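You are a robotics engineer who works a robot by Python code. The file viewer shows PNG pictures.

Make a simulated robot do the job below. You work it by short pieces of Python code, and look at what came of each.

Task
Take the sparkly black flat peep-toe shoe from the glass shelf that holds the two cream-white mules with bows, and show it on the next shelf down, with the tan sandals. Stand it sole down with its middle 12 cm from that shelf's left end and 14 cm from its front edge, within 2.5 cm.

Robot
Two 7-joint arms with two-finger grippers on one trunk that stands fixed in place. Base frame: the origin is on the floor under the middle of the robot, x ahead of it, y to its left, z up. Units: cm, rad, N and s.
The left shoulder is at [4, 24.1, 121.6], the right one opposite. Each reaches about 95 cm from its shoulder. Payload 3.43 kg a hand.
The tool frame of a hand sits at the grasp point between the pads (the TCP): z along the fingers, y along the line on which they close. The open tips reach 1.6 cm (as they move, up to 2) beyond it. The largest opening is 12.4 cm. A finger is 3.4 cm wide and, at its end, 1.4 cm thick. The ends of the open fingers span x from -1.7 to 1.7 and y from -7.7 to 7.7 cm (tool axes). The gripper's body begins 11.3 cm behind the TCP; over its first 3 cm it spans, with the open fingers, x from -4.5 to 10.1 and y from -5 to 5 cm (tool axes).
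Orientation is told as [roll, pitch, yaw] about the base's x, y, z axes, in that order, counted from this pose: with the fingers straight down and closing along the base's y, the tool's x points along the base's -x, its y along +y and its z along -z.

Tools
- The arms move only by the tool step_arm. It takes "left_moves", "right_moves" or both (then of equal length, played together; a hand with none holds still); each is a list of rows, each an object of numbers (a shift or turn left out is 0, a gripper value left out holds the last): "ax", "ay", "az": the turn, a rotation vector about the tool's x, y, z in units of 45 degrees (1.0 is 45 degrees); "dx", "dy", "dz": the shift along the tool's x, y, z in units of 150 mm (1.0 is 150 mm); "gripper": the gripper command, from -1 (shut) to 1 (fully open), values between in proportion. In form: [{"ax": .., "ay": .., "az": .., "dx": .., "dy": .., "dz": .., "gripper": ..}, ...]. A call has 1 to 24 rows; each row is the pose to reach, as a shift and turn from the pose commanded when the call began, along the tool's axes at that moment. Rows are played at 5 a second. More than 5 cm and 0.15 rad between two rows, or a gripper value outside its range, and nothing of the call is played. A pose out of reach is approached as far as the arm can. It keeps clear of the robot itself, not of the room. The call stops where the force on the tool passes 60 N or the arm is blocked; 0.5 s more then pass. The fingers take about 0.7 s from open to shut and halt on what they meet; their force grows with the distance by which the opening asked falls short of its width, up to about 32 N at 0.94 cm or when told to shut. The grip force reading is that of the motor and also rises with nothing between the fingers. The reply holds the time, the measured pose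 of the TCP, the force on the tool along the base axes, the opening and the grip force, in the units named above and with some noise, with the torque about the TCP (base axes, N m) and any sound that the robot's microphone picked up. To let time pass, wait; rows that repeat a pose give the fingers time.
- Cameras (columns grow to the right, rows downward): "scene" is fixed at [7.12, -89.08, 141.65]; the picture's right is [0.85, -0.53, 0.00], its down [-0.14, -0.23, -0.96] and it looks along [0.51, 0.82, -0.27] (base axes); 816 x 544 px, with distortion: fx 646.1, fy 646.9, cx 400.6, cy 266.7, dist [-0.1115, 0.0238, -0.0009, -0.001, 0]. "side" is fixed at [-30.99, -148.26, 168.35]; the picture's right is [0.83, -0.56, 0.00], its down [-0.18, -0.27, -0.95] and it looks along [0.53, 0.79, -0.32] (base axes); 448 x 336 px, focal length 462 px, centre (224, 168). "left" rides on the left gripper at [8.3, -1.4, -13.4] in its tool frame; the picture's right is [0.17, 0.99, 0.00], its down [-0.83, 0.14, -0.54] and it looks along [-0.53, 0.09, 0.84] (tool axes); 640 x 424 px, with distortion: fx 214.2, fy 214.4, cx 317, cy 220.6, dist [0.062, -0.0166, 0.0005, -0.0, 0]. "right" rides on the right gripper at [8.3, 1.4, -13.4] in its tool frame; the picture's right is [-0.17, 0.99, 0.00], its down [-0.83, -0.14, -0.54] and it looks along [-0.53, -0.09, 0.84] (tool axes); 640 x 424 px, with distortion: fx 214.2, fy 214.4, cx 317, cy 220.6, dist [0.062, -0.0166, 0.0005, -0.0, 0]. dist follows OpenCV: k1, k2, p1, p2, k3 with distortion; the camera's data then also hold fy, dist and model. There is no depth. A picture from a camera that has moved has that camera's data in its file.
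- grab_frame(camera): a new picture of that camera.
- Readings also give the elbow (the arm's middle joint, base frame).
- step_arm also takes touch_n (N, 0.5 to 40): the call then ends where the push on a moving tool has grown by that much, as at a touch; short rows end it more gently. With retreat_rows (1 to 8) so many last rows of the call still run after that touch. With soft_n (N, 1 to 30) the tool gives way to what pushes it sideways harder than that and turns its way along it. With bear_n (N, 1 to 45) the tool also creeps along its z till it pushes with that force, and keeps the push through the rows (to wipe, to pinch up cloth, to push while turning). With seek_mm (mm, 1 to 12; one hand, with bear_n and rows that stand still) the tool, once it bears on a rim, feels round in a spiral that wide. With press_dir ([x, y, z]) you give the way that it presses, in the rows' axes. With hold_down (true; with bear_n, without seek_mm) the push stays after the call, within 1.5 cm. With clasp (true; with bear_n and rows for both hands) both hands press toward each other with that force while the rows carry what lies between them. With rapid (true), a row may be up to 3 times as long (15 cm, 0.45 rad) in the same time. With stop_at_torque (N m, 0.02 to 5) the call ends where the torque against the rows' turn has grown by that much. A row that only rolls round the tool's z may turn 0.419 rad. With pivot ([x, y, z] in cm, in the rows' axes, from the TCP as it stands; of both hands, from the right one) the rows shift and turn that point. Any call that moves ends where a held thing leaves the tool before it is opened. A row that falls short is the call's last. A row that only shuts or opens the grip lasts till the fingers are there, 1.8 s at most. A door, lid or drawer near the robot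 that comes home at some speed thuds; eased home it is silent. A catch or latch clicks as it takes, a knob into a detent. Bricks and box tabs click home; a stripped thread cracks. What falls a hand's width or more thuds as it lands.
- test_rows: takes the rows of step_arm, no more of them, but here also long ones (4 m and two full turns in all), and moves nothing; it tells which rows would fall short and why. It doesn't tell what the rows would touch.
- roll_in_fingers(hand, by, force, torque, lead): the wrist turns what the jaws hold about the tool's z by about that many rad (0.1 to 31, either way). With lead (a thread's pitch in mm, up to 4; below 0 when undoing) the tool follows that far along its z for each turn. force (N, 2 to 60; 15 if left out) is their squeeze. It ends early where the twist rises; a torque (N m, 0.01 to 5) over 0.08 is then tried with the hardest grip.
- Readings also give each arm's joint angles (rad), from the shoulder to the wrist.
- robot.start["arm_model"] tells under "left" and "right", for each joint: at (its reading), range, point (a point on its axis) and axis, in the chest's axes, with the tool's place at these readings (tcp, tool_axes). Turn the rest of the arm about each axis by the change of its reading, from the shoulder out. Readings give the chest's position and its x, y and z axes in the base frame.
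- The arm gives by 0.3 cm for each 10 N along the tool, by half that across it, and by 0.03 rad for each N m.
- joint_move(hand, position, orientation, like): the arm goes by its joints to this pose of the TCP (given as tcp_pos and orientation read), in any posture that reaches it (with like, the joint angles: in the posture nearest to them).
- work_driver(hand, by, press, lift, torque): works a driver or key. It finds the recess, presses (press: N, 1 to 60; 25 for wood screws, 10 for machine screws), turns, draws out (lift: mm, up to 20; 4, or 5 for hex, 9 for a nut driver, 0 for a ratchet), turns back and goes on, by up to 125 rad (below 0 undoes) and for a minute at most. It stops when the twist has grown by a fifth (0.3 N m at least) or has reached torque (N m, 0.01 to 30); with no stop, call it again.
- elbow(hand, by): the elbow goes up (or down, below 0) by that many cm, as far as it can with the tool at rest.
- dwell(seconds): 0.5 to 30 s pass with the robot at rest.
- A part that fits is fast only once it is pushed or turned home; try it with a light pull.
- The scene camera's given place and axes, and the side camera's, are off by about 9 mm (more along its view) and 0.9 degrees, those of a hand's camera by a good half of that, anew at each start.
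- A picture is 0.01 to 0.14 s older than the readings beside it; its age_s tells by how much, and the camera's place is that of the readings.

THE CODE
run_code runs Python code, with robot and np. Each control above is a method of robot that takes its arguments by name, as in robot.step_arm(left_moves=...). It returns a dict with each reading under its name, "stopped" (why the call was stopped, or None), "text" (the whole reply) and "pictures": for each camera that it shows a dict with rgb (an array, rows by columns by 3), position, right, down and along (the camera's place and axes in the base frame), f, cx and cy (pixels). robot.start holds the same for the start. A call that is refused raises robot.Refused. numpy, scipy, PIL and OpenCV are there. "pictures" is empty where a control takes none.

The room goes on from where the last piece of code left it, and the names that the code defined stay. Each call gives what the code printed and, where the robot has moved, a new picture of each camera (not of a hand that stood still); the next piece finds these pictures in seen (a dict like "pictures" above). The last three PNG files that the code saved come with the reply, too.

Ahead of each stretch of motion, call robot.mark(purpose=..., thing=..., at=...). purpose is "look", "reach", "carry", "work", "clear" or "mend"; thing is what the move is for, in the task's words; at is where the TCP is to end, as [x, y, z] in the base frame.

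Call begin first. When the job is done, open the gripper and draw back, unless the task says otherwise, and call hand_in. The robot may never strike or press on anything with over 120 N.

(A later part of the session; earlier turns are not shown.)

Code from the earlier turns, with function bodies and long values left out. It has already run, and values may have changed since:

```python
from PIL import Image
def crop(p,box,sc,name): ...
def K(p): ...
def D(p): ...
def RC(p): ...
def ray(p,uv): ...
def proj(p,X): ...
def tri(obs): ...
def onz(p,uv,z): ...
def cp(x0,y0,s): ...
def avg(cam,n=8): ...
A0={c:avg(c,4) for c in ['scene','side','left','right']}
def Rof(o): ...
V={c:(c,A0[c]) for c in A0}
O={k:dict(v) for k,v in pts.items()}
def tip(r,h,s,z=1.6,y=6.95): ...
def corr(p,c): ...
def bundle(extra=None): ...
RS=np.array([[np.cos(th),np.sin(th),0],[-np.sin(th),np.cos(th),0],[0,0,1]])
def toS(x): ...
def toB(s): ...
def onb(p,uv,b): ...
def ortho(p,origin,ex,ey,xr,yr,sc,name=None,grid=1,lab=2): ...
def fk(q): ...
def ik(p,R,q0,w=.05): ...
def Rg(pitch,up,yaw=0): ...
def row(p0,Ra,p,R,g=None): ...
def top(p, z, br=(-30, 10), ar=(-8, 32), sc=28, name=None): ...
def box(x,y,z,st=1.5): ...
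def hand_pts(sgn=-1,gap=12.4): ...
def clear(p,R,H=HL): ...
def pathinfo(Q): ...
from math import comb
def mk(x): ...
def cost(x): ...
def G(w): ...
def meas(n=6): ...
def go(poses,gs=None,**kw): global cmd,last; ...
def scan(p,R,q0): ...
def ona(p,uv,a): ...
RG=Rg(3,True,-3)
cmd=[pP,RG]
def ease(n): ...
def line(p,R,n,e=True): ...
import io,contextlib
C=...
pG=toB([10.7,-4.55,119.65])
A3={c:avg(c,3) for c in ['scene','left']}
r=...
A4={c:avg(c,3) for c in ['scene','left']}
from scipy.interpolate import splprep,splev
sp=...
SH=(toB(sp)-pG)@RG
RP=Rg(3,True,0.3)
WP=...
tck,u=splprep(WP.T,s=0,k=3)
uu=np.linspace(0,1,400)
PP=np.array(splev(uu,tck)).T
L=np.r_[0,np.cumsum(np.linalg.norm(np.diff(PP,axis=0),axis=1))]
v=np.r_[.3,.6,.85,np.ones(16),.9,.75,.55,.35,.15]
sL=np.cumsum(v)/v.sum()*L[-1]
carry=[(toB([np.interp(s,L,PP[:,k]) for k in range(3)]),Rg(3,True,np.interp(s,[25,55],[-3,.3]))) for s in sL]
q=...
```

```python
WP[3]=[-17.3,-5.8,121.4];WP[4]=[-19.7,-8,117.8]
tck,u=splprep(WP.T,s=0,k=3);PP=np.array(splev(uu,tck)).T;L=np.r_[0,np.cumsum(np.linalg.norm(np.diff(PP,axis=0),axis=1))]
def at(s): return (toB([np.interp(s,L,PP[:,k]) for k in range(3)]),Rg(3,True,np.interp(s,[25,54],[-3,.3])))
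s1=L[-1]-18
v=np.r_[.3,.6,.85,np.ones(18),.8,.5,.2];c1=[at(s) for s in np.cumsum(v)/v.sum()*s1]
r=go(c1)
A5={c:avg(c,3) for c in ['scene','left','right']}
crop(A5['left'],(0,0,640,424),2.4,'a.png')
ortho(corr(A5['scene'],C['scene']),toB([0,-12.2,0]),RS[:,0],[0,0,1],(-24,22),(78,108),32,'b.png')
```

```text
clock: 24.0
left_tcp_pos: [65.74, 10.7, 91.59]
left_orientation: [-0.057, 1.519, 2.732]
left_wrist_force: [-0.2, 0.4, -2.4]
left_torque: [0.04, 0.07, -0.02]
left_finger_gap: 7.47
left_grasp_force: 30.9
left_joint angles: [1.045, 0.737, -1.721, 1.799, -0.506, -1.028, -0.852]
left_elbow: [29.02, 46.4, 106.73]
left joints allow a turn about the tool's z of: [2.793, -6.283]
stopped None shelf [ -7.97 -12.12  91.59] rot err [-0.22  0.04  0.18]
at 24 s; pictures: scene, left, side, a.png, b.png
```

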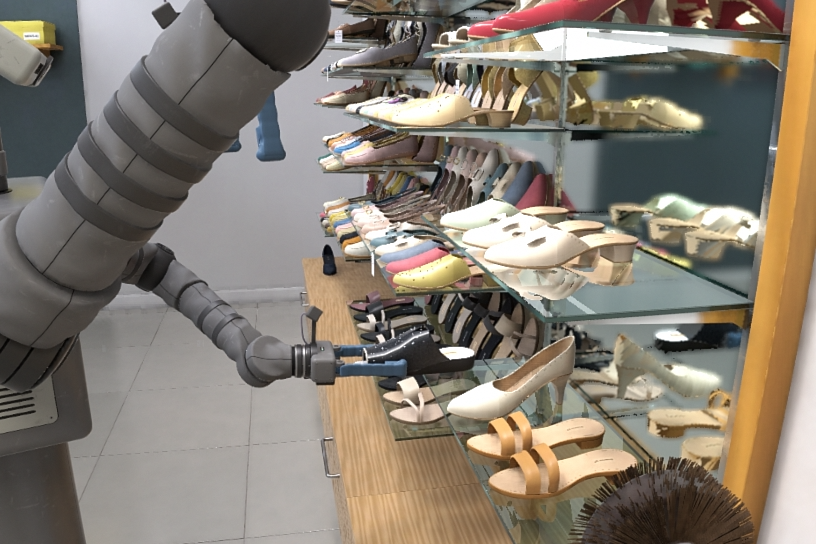

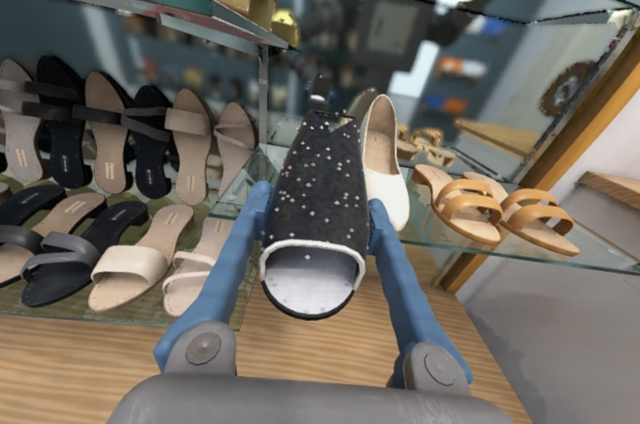

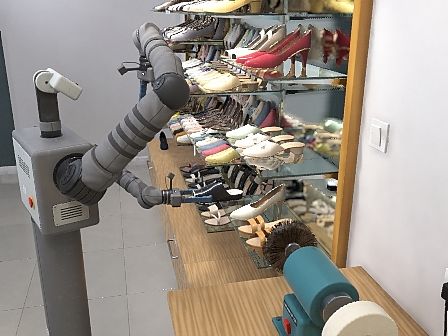

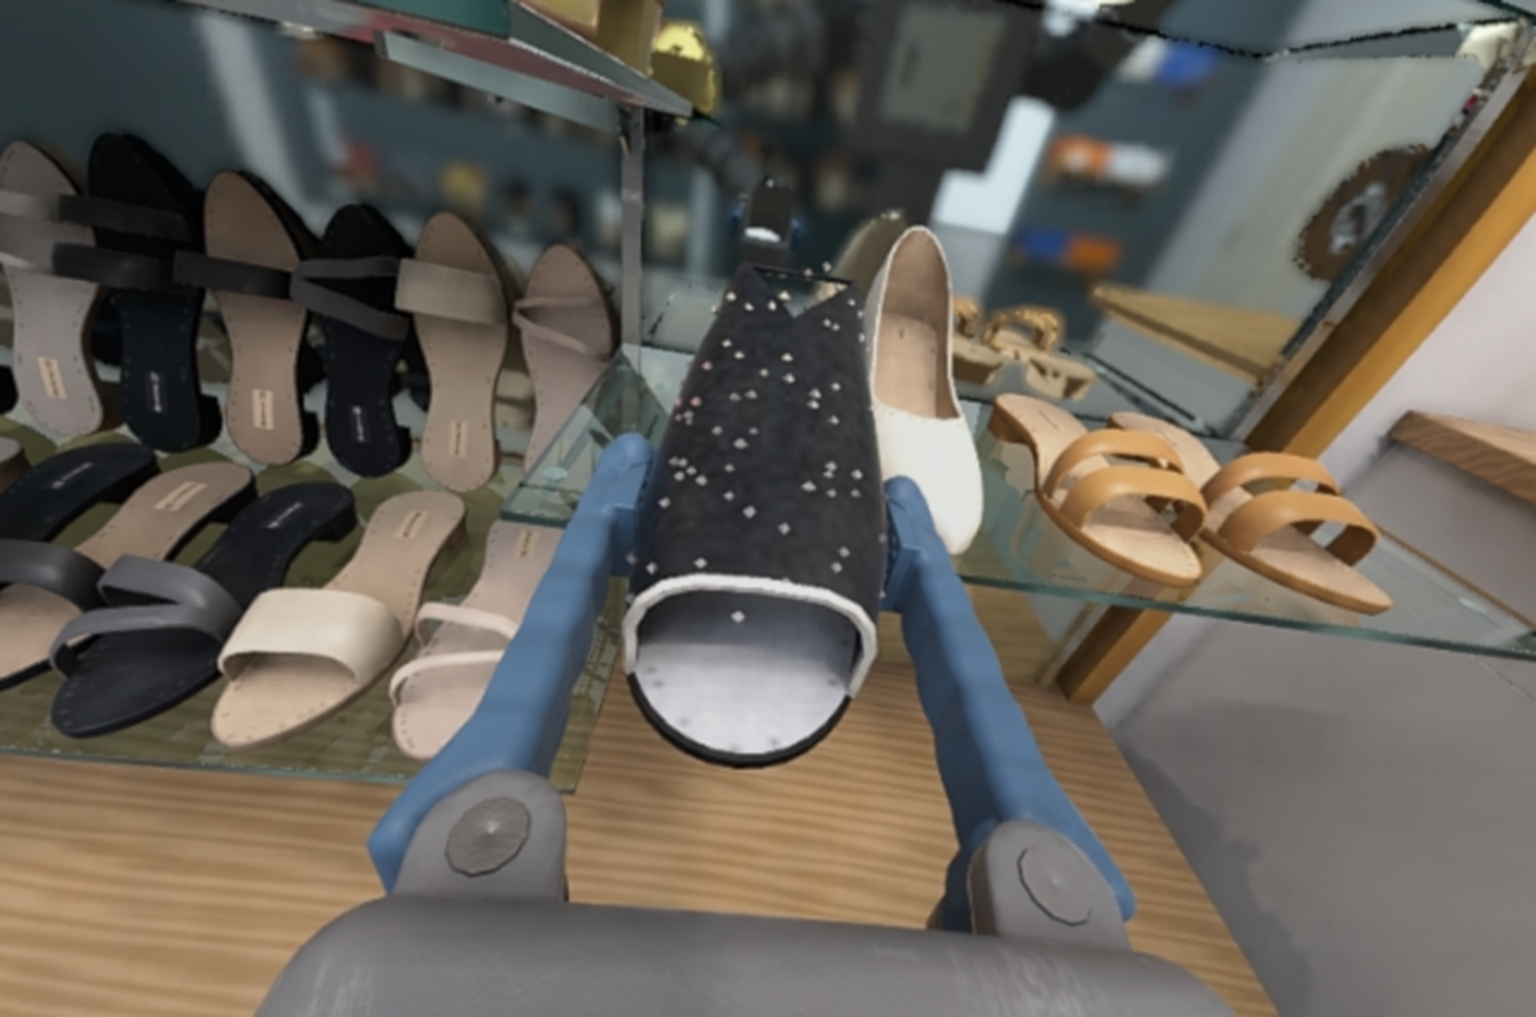

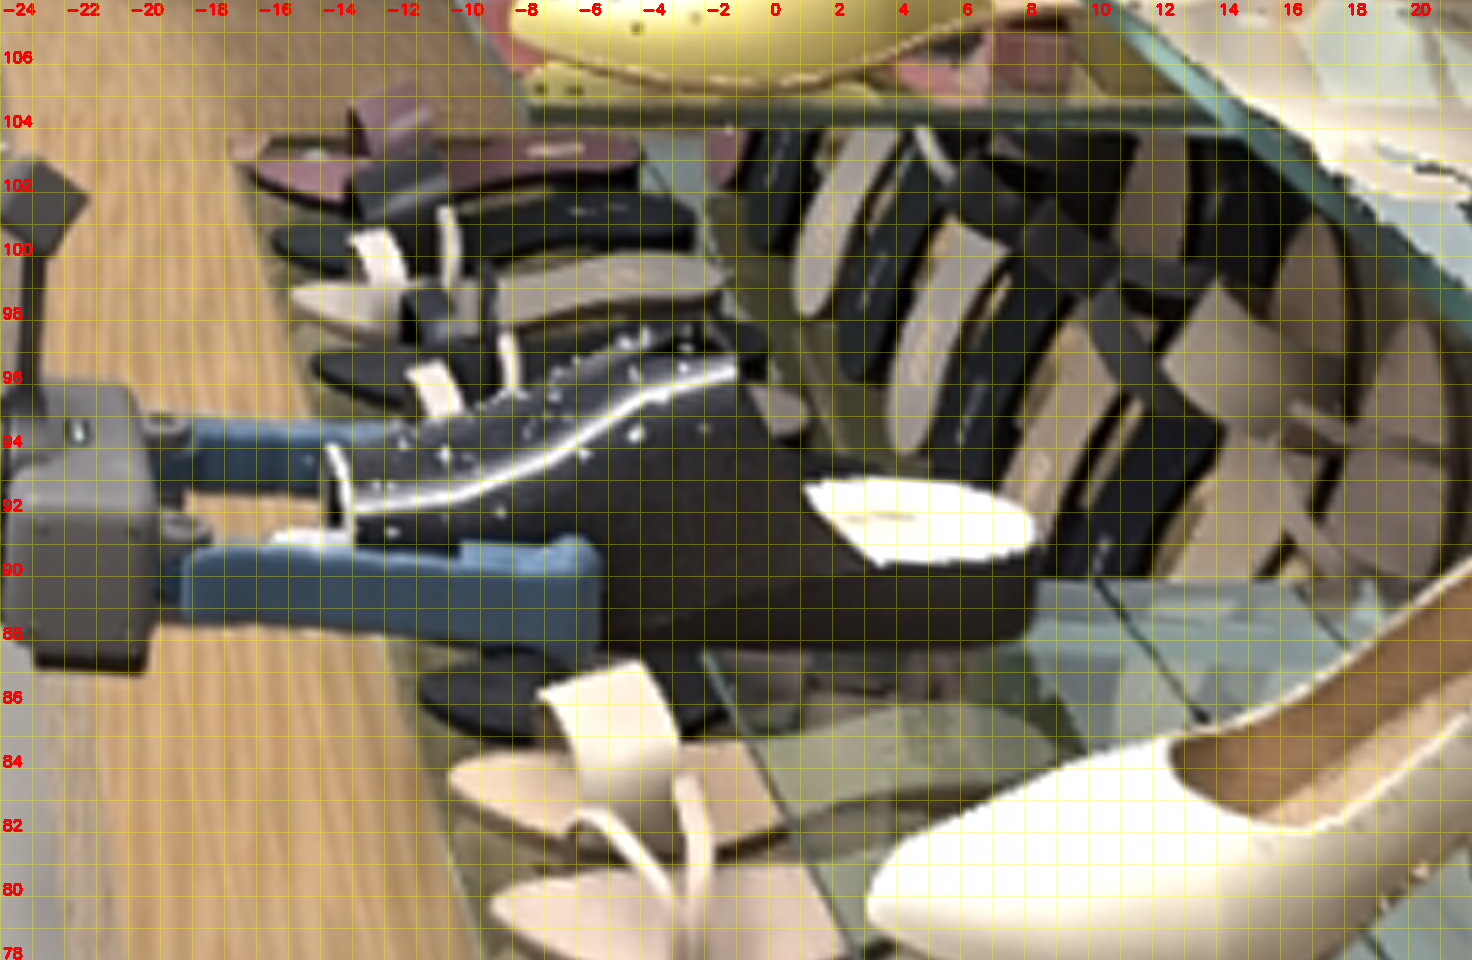

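```python
h24=cp(0,0,2.4);V['left5']=('left',A5['left'])
O['S_fl']['left5']=h24(502,513);O['low_fr']['left5']=h24(575,791);O['S_pad']['left5']=h24(552,474);O['pump_top']['left5']=h24(918,227)
with contextlib.redirect_stdout(io.StringIO()): C,W,X=bundle()
for k in ['S_fl','S_fr','M_fl','low_fr','S_pad']: print(k,toS(X[k]),{v:np.round(proj(W[v],X[k])[0]-uv,1).tolist() for v,uv in O[k].items()})
zS=X['S_fl'][2]
print('left edge',[toS(onz(W['left5'],h24(*u),zS)) for u in[(560,432),(618,350)]],'front',[toS(onz(W['left5'],h24(*u),zS)) for u in[(965,575),(1250,614)]])
```

```text
S_fl [-0.23 -0.23 84.26] {'scene': [0.2, 0.0], 'left': [-0.1, -0.1], 'side': [-0.5, -1.2], 'left5': [0.0, 0.1]}
S_fr [ -0.09 -62.57  84.29] {'right': [-0.4, -0.3], 'left': [0.0, -0.1], 'side': [0.1, -0.3], 'left1': [-0.3, 0.1]}
M_fl [  0.01  -0.19 116.96] {'left1': [-0.2, 0.4], 'scene': [-0.6, 0.2], 'left': [-0.8, 0.7], 'left2': [0.1, -0.1]}
low_fr [-6.11 -4.95 69.51] {'scene': [0.2, -0.5], 'right': [-0.2, 0.2], 'left': [0.0, 0.1], 'side': [0.4, 0.3], 'left5': [0.0, 0.4]}
S_pad [ 5.09 -0.86 83.58] {'scene': [0.2, 0.1], 'left': [0.6, 0.1], 'right': [0.8, -0.5], 'left5': [0.2, -0.1]}
left edge [array([ 9.1 , -0.08, 84.26]), array([26.32,  0.16, 84.26])] front [array([ -0.17, -24.54,  84.26]), array([ -0.15, -40.79,  84.26])]
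at 24 s; pictures: none, as the robot has not moved
```

```python
p0=toS(cmd[0]);B=np.array([p0,[-3,-12.15,88.8],[7,-12.05,88.9],[9.5,-12.05,87.6]])
c2=[(toB(sum(comb(3,k)*s**k*(1-s)**(3-k)*B[k] for k in range(4))),RP) for s in ease(11)]
r=go(c2)
if not r['stopped']:
    r=go([(toB([9.5,-12.05,z]),RP) for z in np.arange(87.4,86.55,-.13)],touch_n=3)
A6={c:avg(c,3) for c in ['scene','left','right']}
ortho(corr(A6['scene'],C['scene']),toB([0,-12.05,0]),RS[:,0],[0,0,1],(-14,32),(78,108),32,'b.png')
```

```text
clock: 26.8
left_tcp_pos: [82.21, 4.62, 87.69]
left_orientation: [-0.042, 1.52, 2.751]
left_wrist_force: [0.3, -0.2, -1.2]
left_torque: [0.04, 0.06, 0.02]
left_finger_gap: 7.47
left_grasp_force: 30.6
left_joint angles: [1.094, 0.276, -1.703, 0.948, -0.815, -0.672, -0.548]
left_elbow: [35.8, 31.05, 104.57]
left joints allow a turn about the tool's z of: [2.967, -6.283]
stopped None shelf [  9.59 -12.11  87.69] rot err [0.01 0.09 0.12]
clock: 29.0
left_tcp_pos: [82.11, 4.69, 86.83]
left_orientation: [-0.083, 1.525, 2.711]
left_wrist_force: [0.5, 0.7, -0.4]
left_torque: [0.01, -0.15, -0.01]
left_finger_gap: 7.47
left_grasp_force: 30.8
left_joint angles: [1.079, 0.262, -1.703, 0.916, -0.857, -0.677, -0.51]
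left_elbow: [35.67, 30.4, 103.83]
left joints allow a turn about the tool's z of: [2.967, -4.014]
stopped in row 7 (left hand): the force on the tool changed by as much as was asked; the commanded pose now lies on the row's line, as far along as the tool got
stopped stopped in row 7 (left hand): the force on the tool changed by as much as was asked; the commanded pose now lies on the row's line, as far along as the tool got shelf [  9.47 -12.08  86.83] rot err [0.07 0.38 0.21]
at 29 s; pictures: scene, left, side, b.png
```

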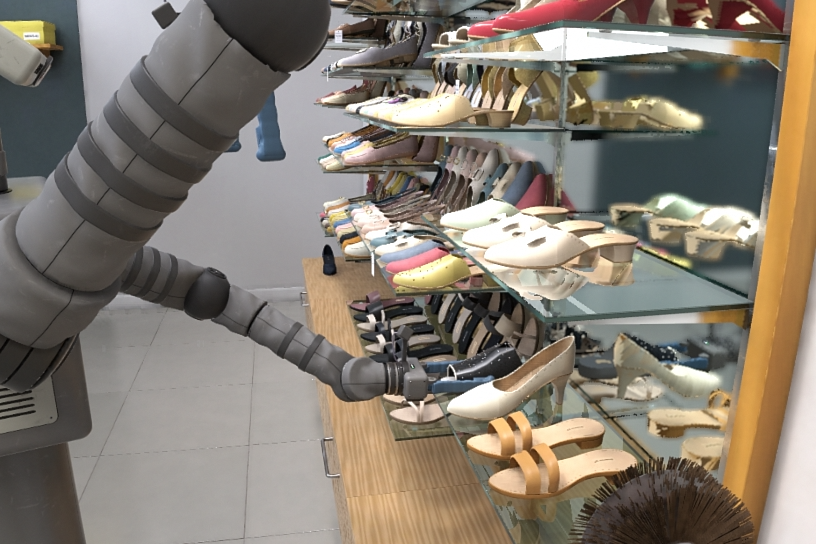

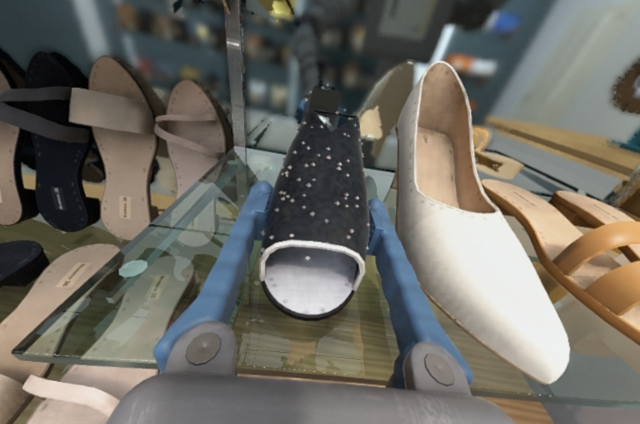

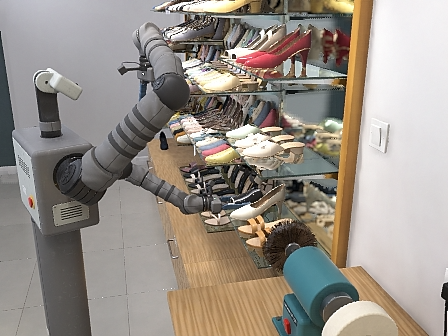

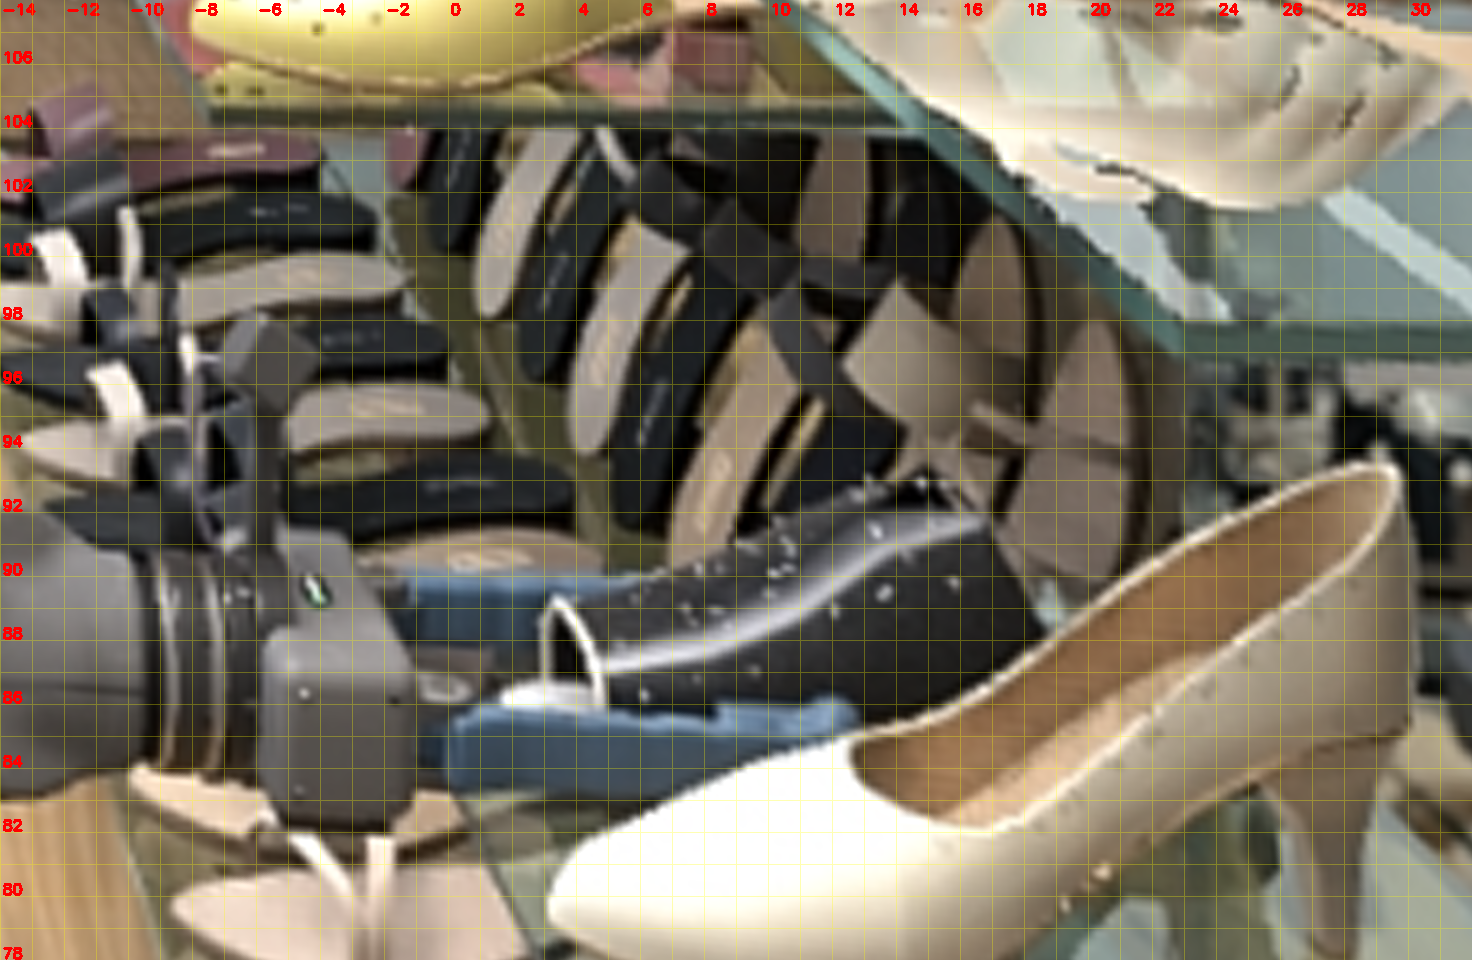

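```python
pe=toB([-15,-12.1,90])
robot.mark(purpose='clear',thing='sparkly black flat peep-toe shoe',at=pe.tolist())
p0=toS(cmd[0]);Rn=cmd[1];B=np.array([p0,[1,-12.1,87.2],[-7,-12.1,88],[-15,-12.1,90]])
c3=[(cmd[0],Rn)]*4+[(toB(sum(comb(3,k)*s**k*(1-s)**(3-k)*B[k] for k in range(4))),Rn) for s in ease(13)]
r=go(c3,[G(9.1)]*len(c3))
A7={c:avg(c,4) for c in ['scene','left','right','side']};W7={c:corr(A7[c],C[c]) for c in A7}
Image.fromarray(np.hstack([top(W7['right'],z,(-28,4),(-4,32),sc=24) for z in(84.26,86.3)])).save('a.png')
crop(A7['left'],(190,80,450,260),5.5,'b.png')
d=np.abs(A7['scene']['rgb'].astype(int)-A0['scene']['rgb']).max(2).clip(0,85).astype('u1')*3
Image.fromarray(np.hstack([A7['scene']['rgb'][:,330:780],np.dstack([d]*3)[:,330:780]])).resize((1530,925)).save('c.png')
```

```text
clock: 33.3
left_tcp_pos: [59.19, 13.24, 89.99]
left_orientation: [0.051, 1.519, 2.846]
left_wrist_force: [0.6, 0.1, -0.4]
left_torque: [-0.02, 0.01, -0.01]
left_finger_gap: 9.13
left_grasp_force: 0.1
left_joint angles: [0.909, 0.857, -1.686, 1.962, -0.585, -1.101, -0.853]
left_elbow: [24.87, 49.55, 105.13]
left joints allow a turn about the tool's z of: [2.793, -6.283]
stopped None shelf [-14.99 -12.    89.99] rot err [ 0.05 -0.35 -0.37]
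at 33 s; pictures: scene, left, side, a.png, b.png, c.png
```

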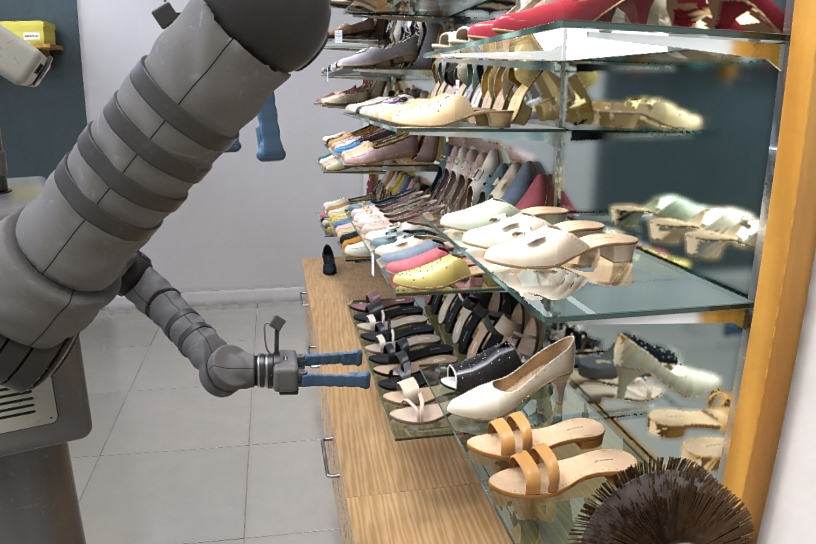

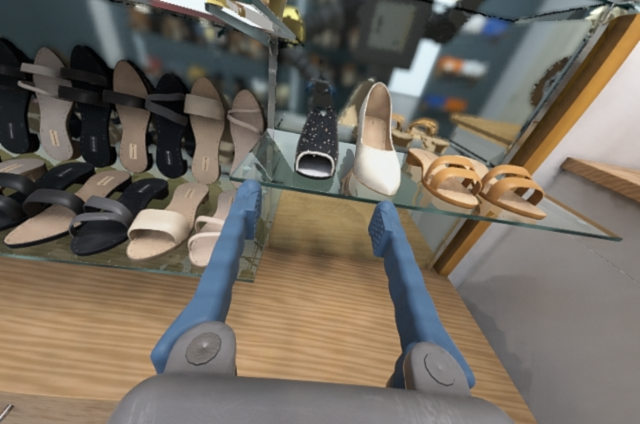

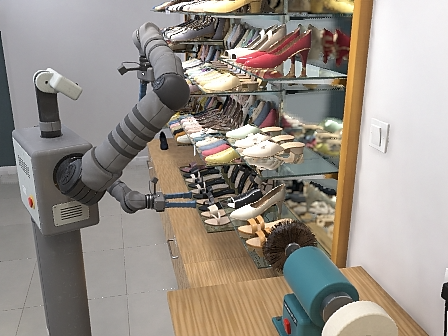

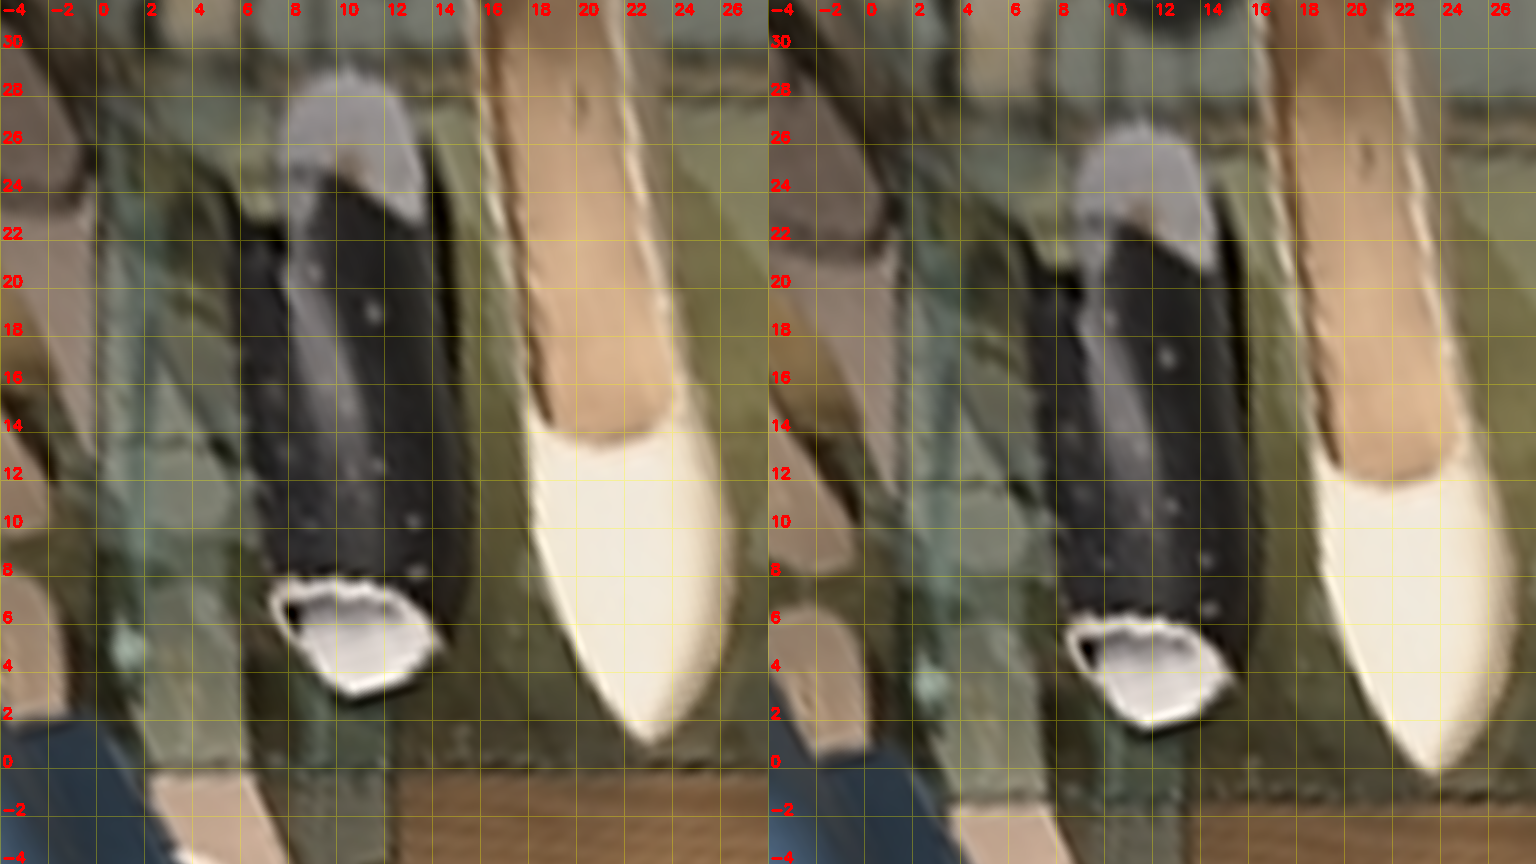

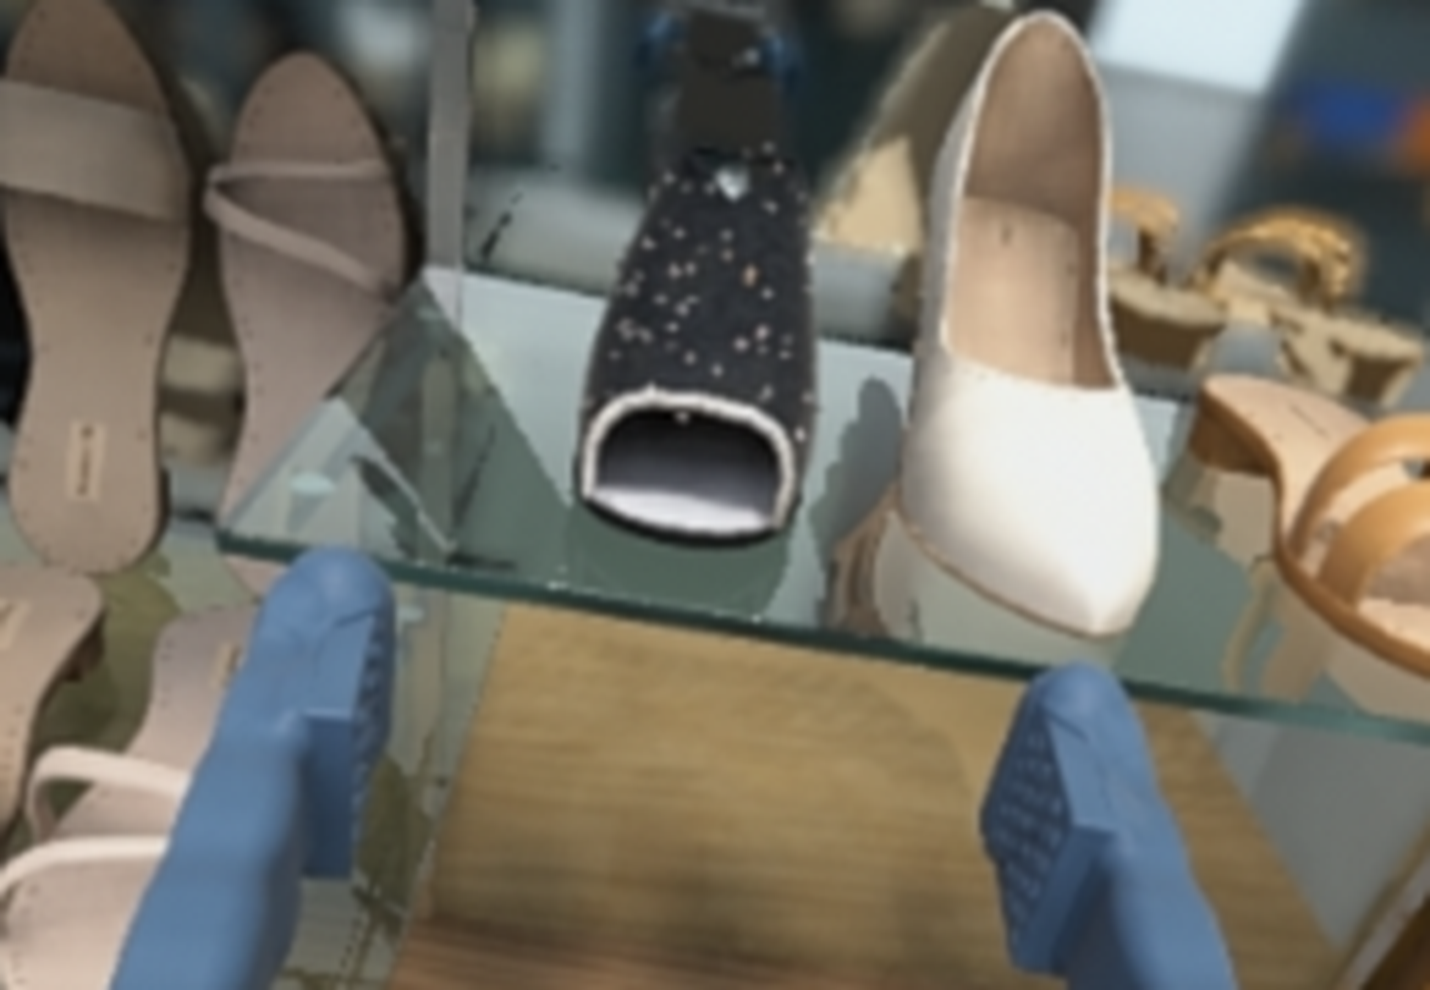

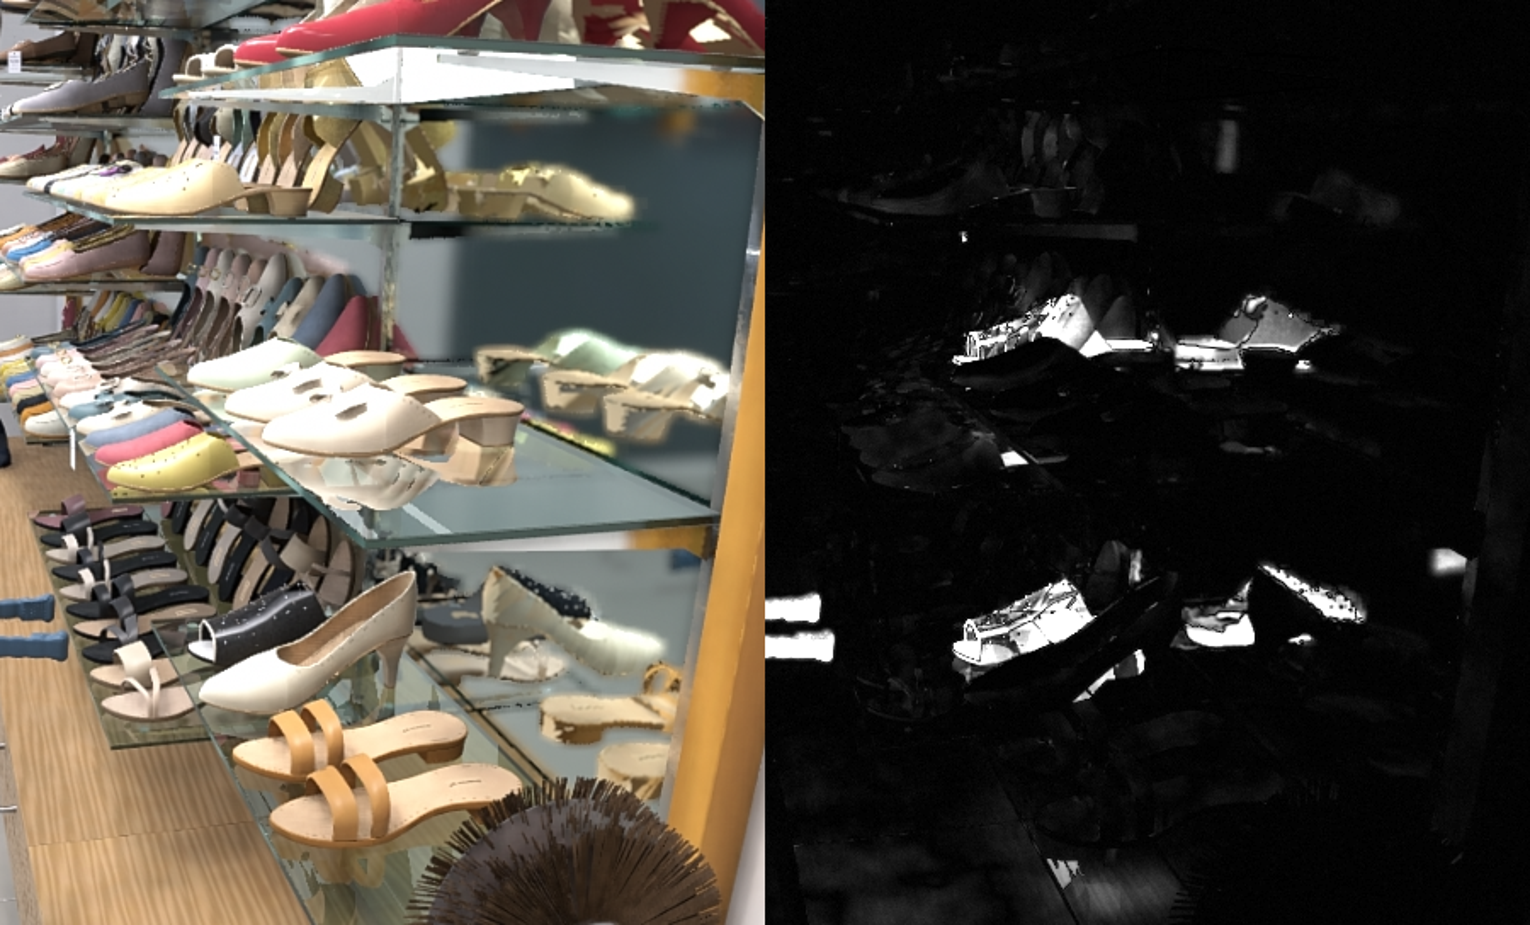

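Request:
hand_in()

```text
Handed in.
```

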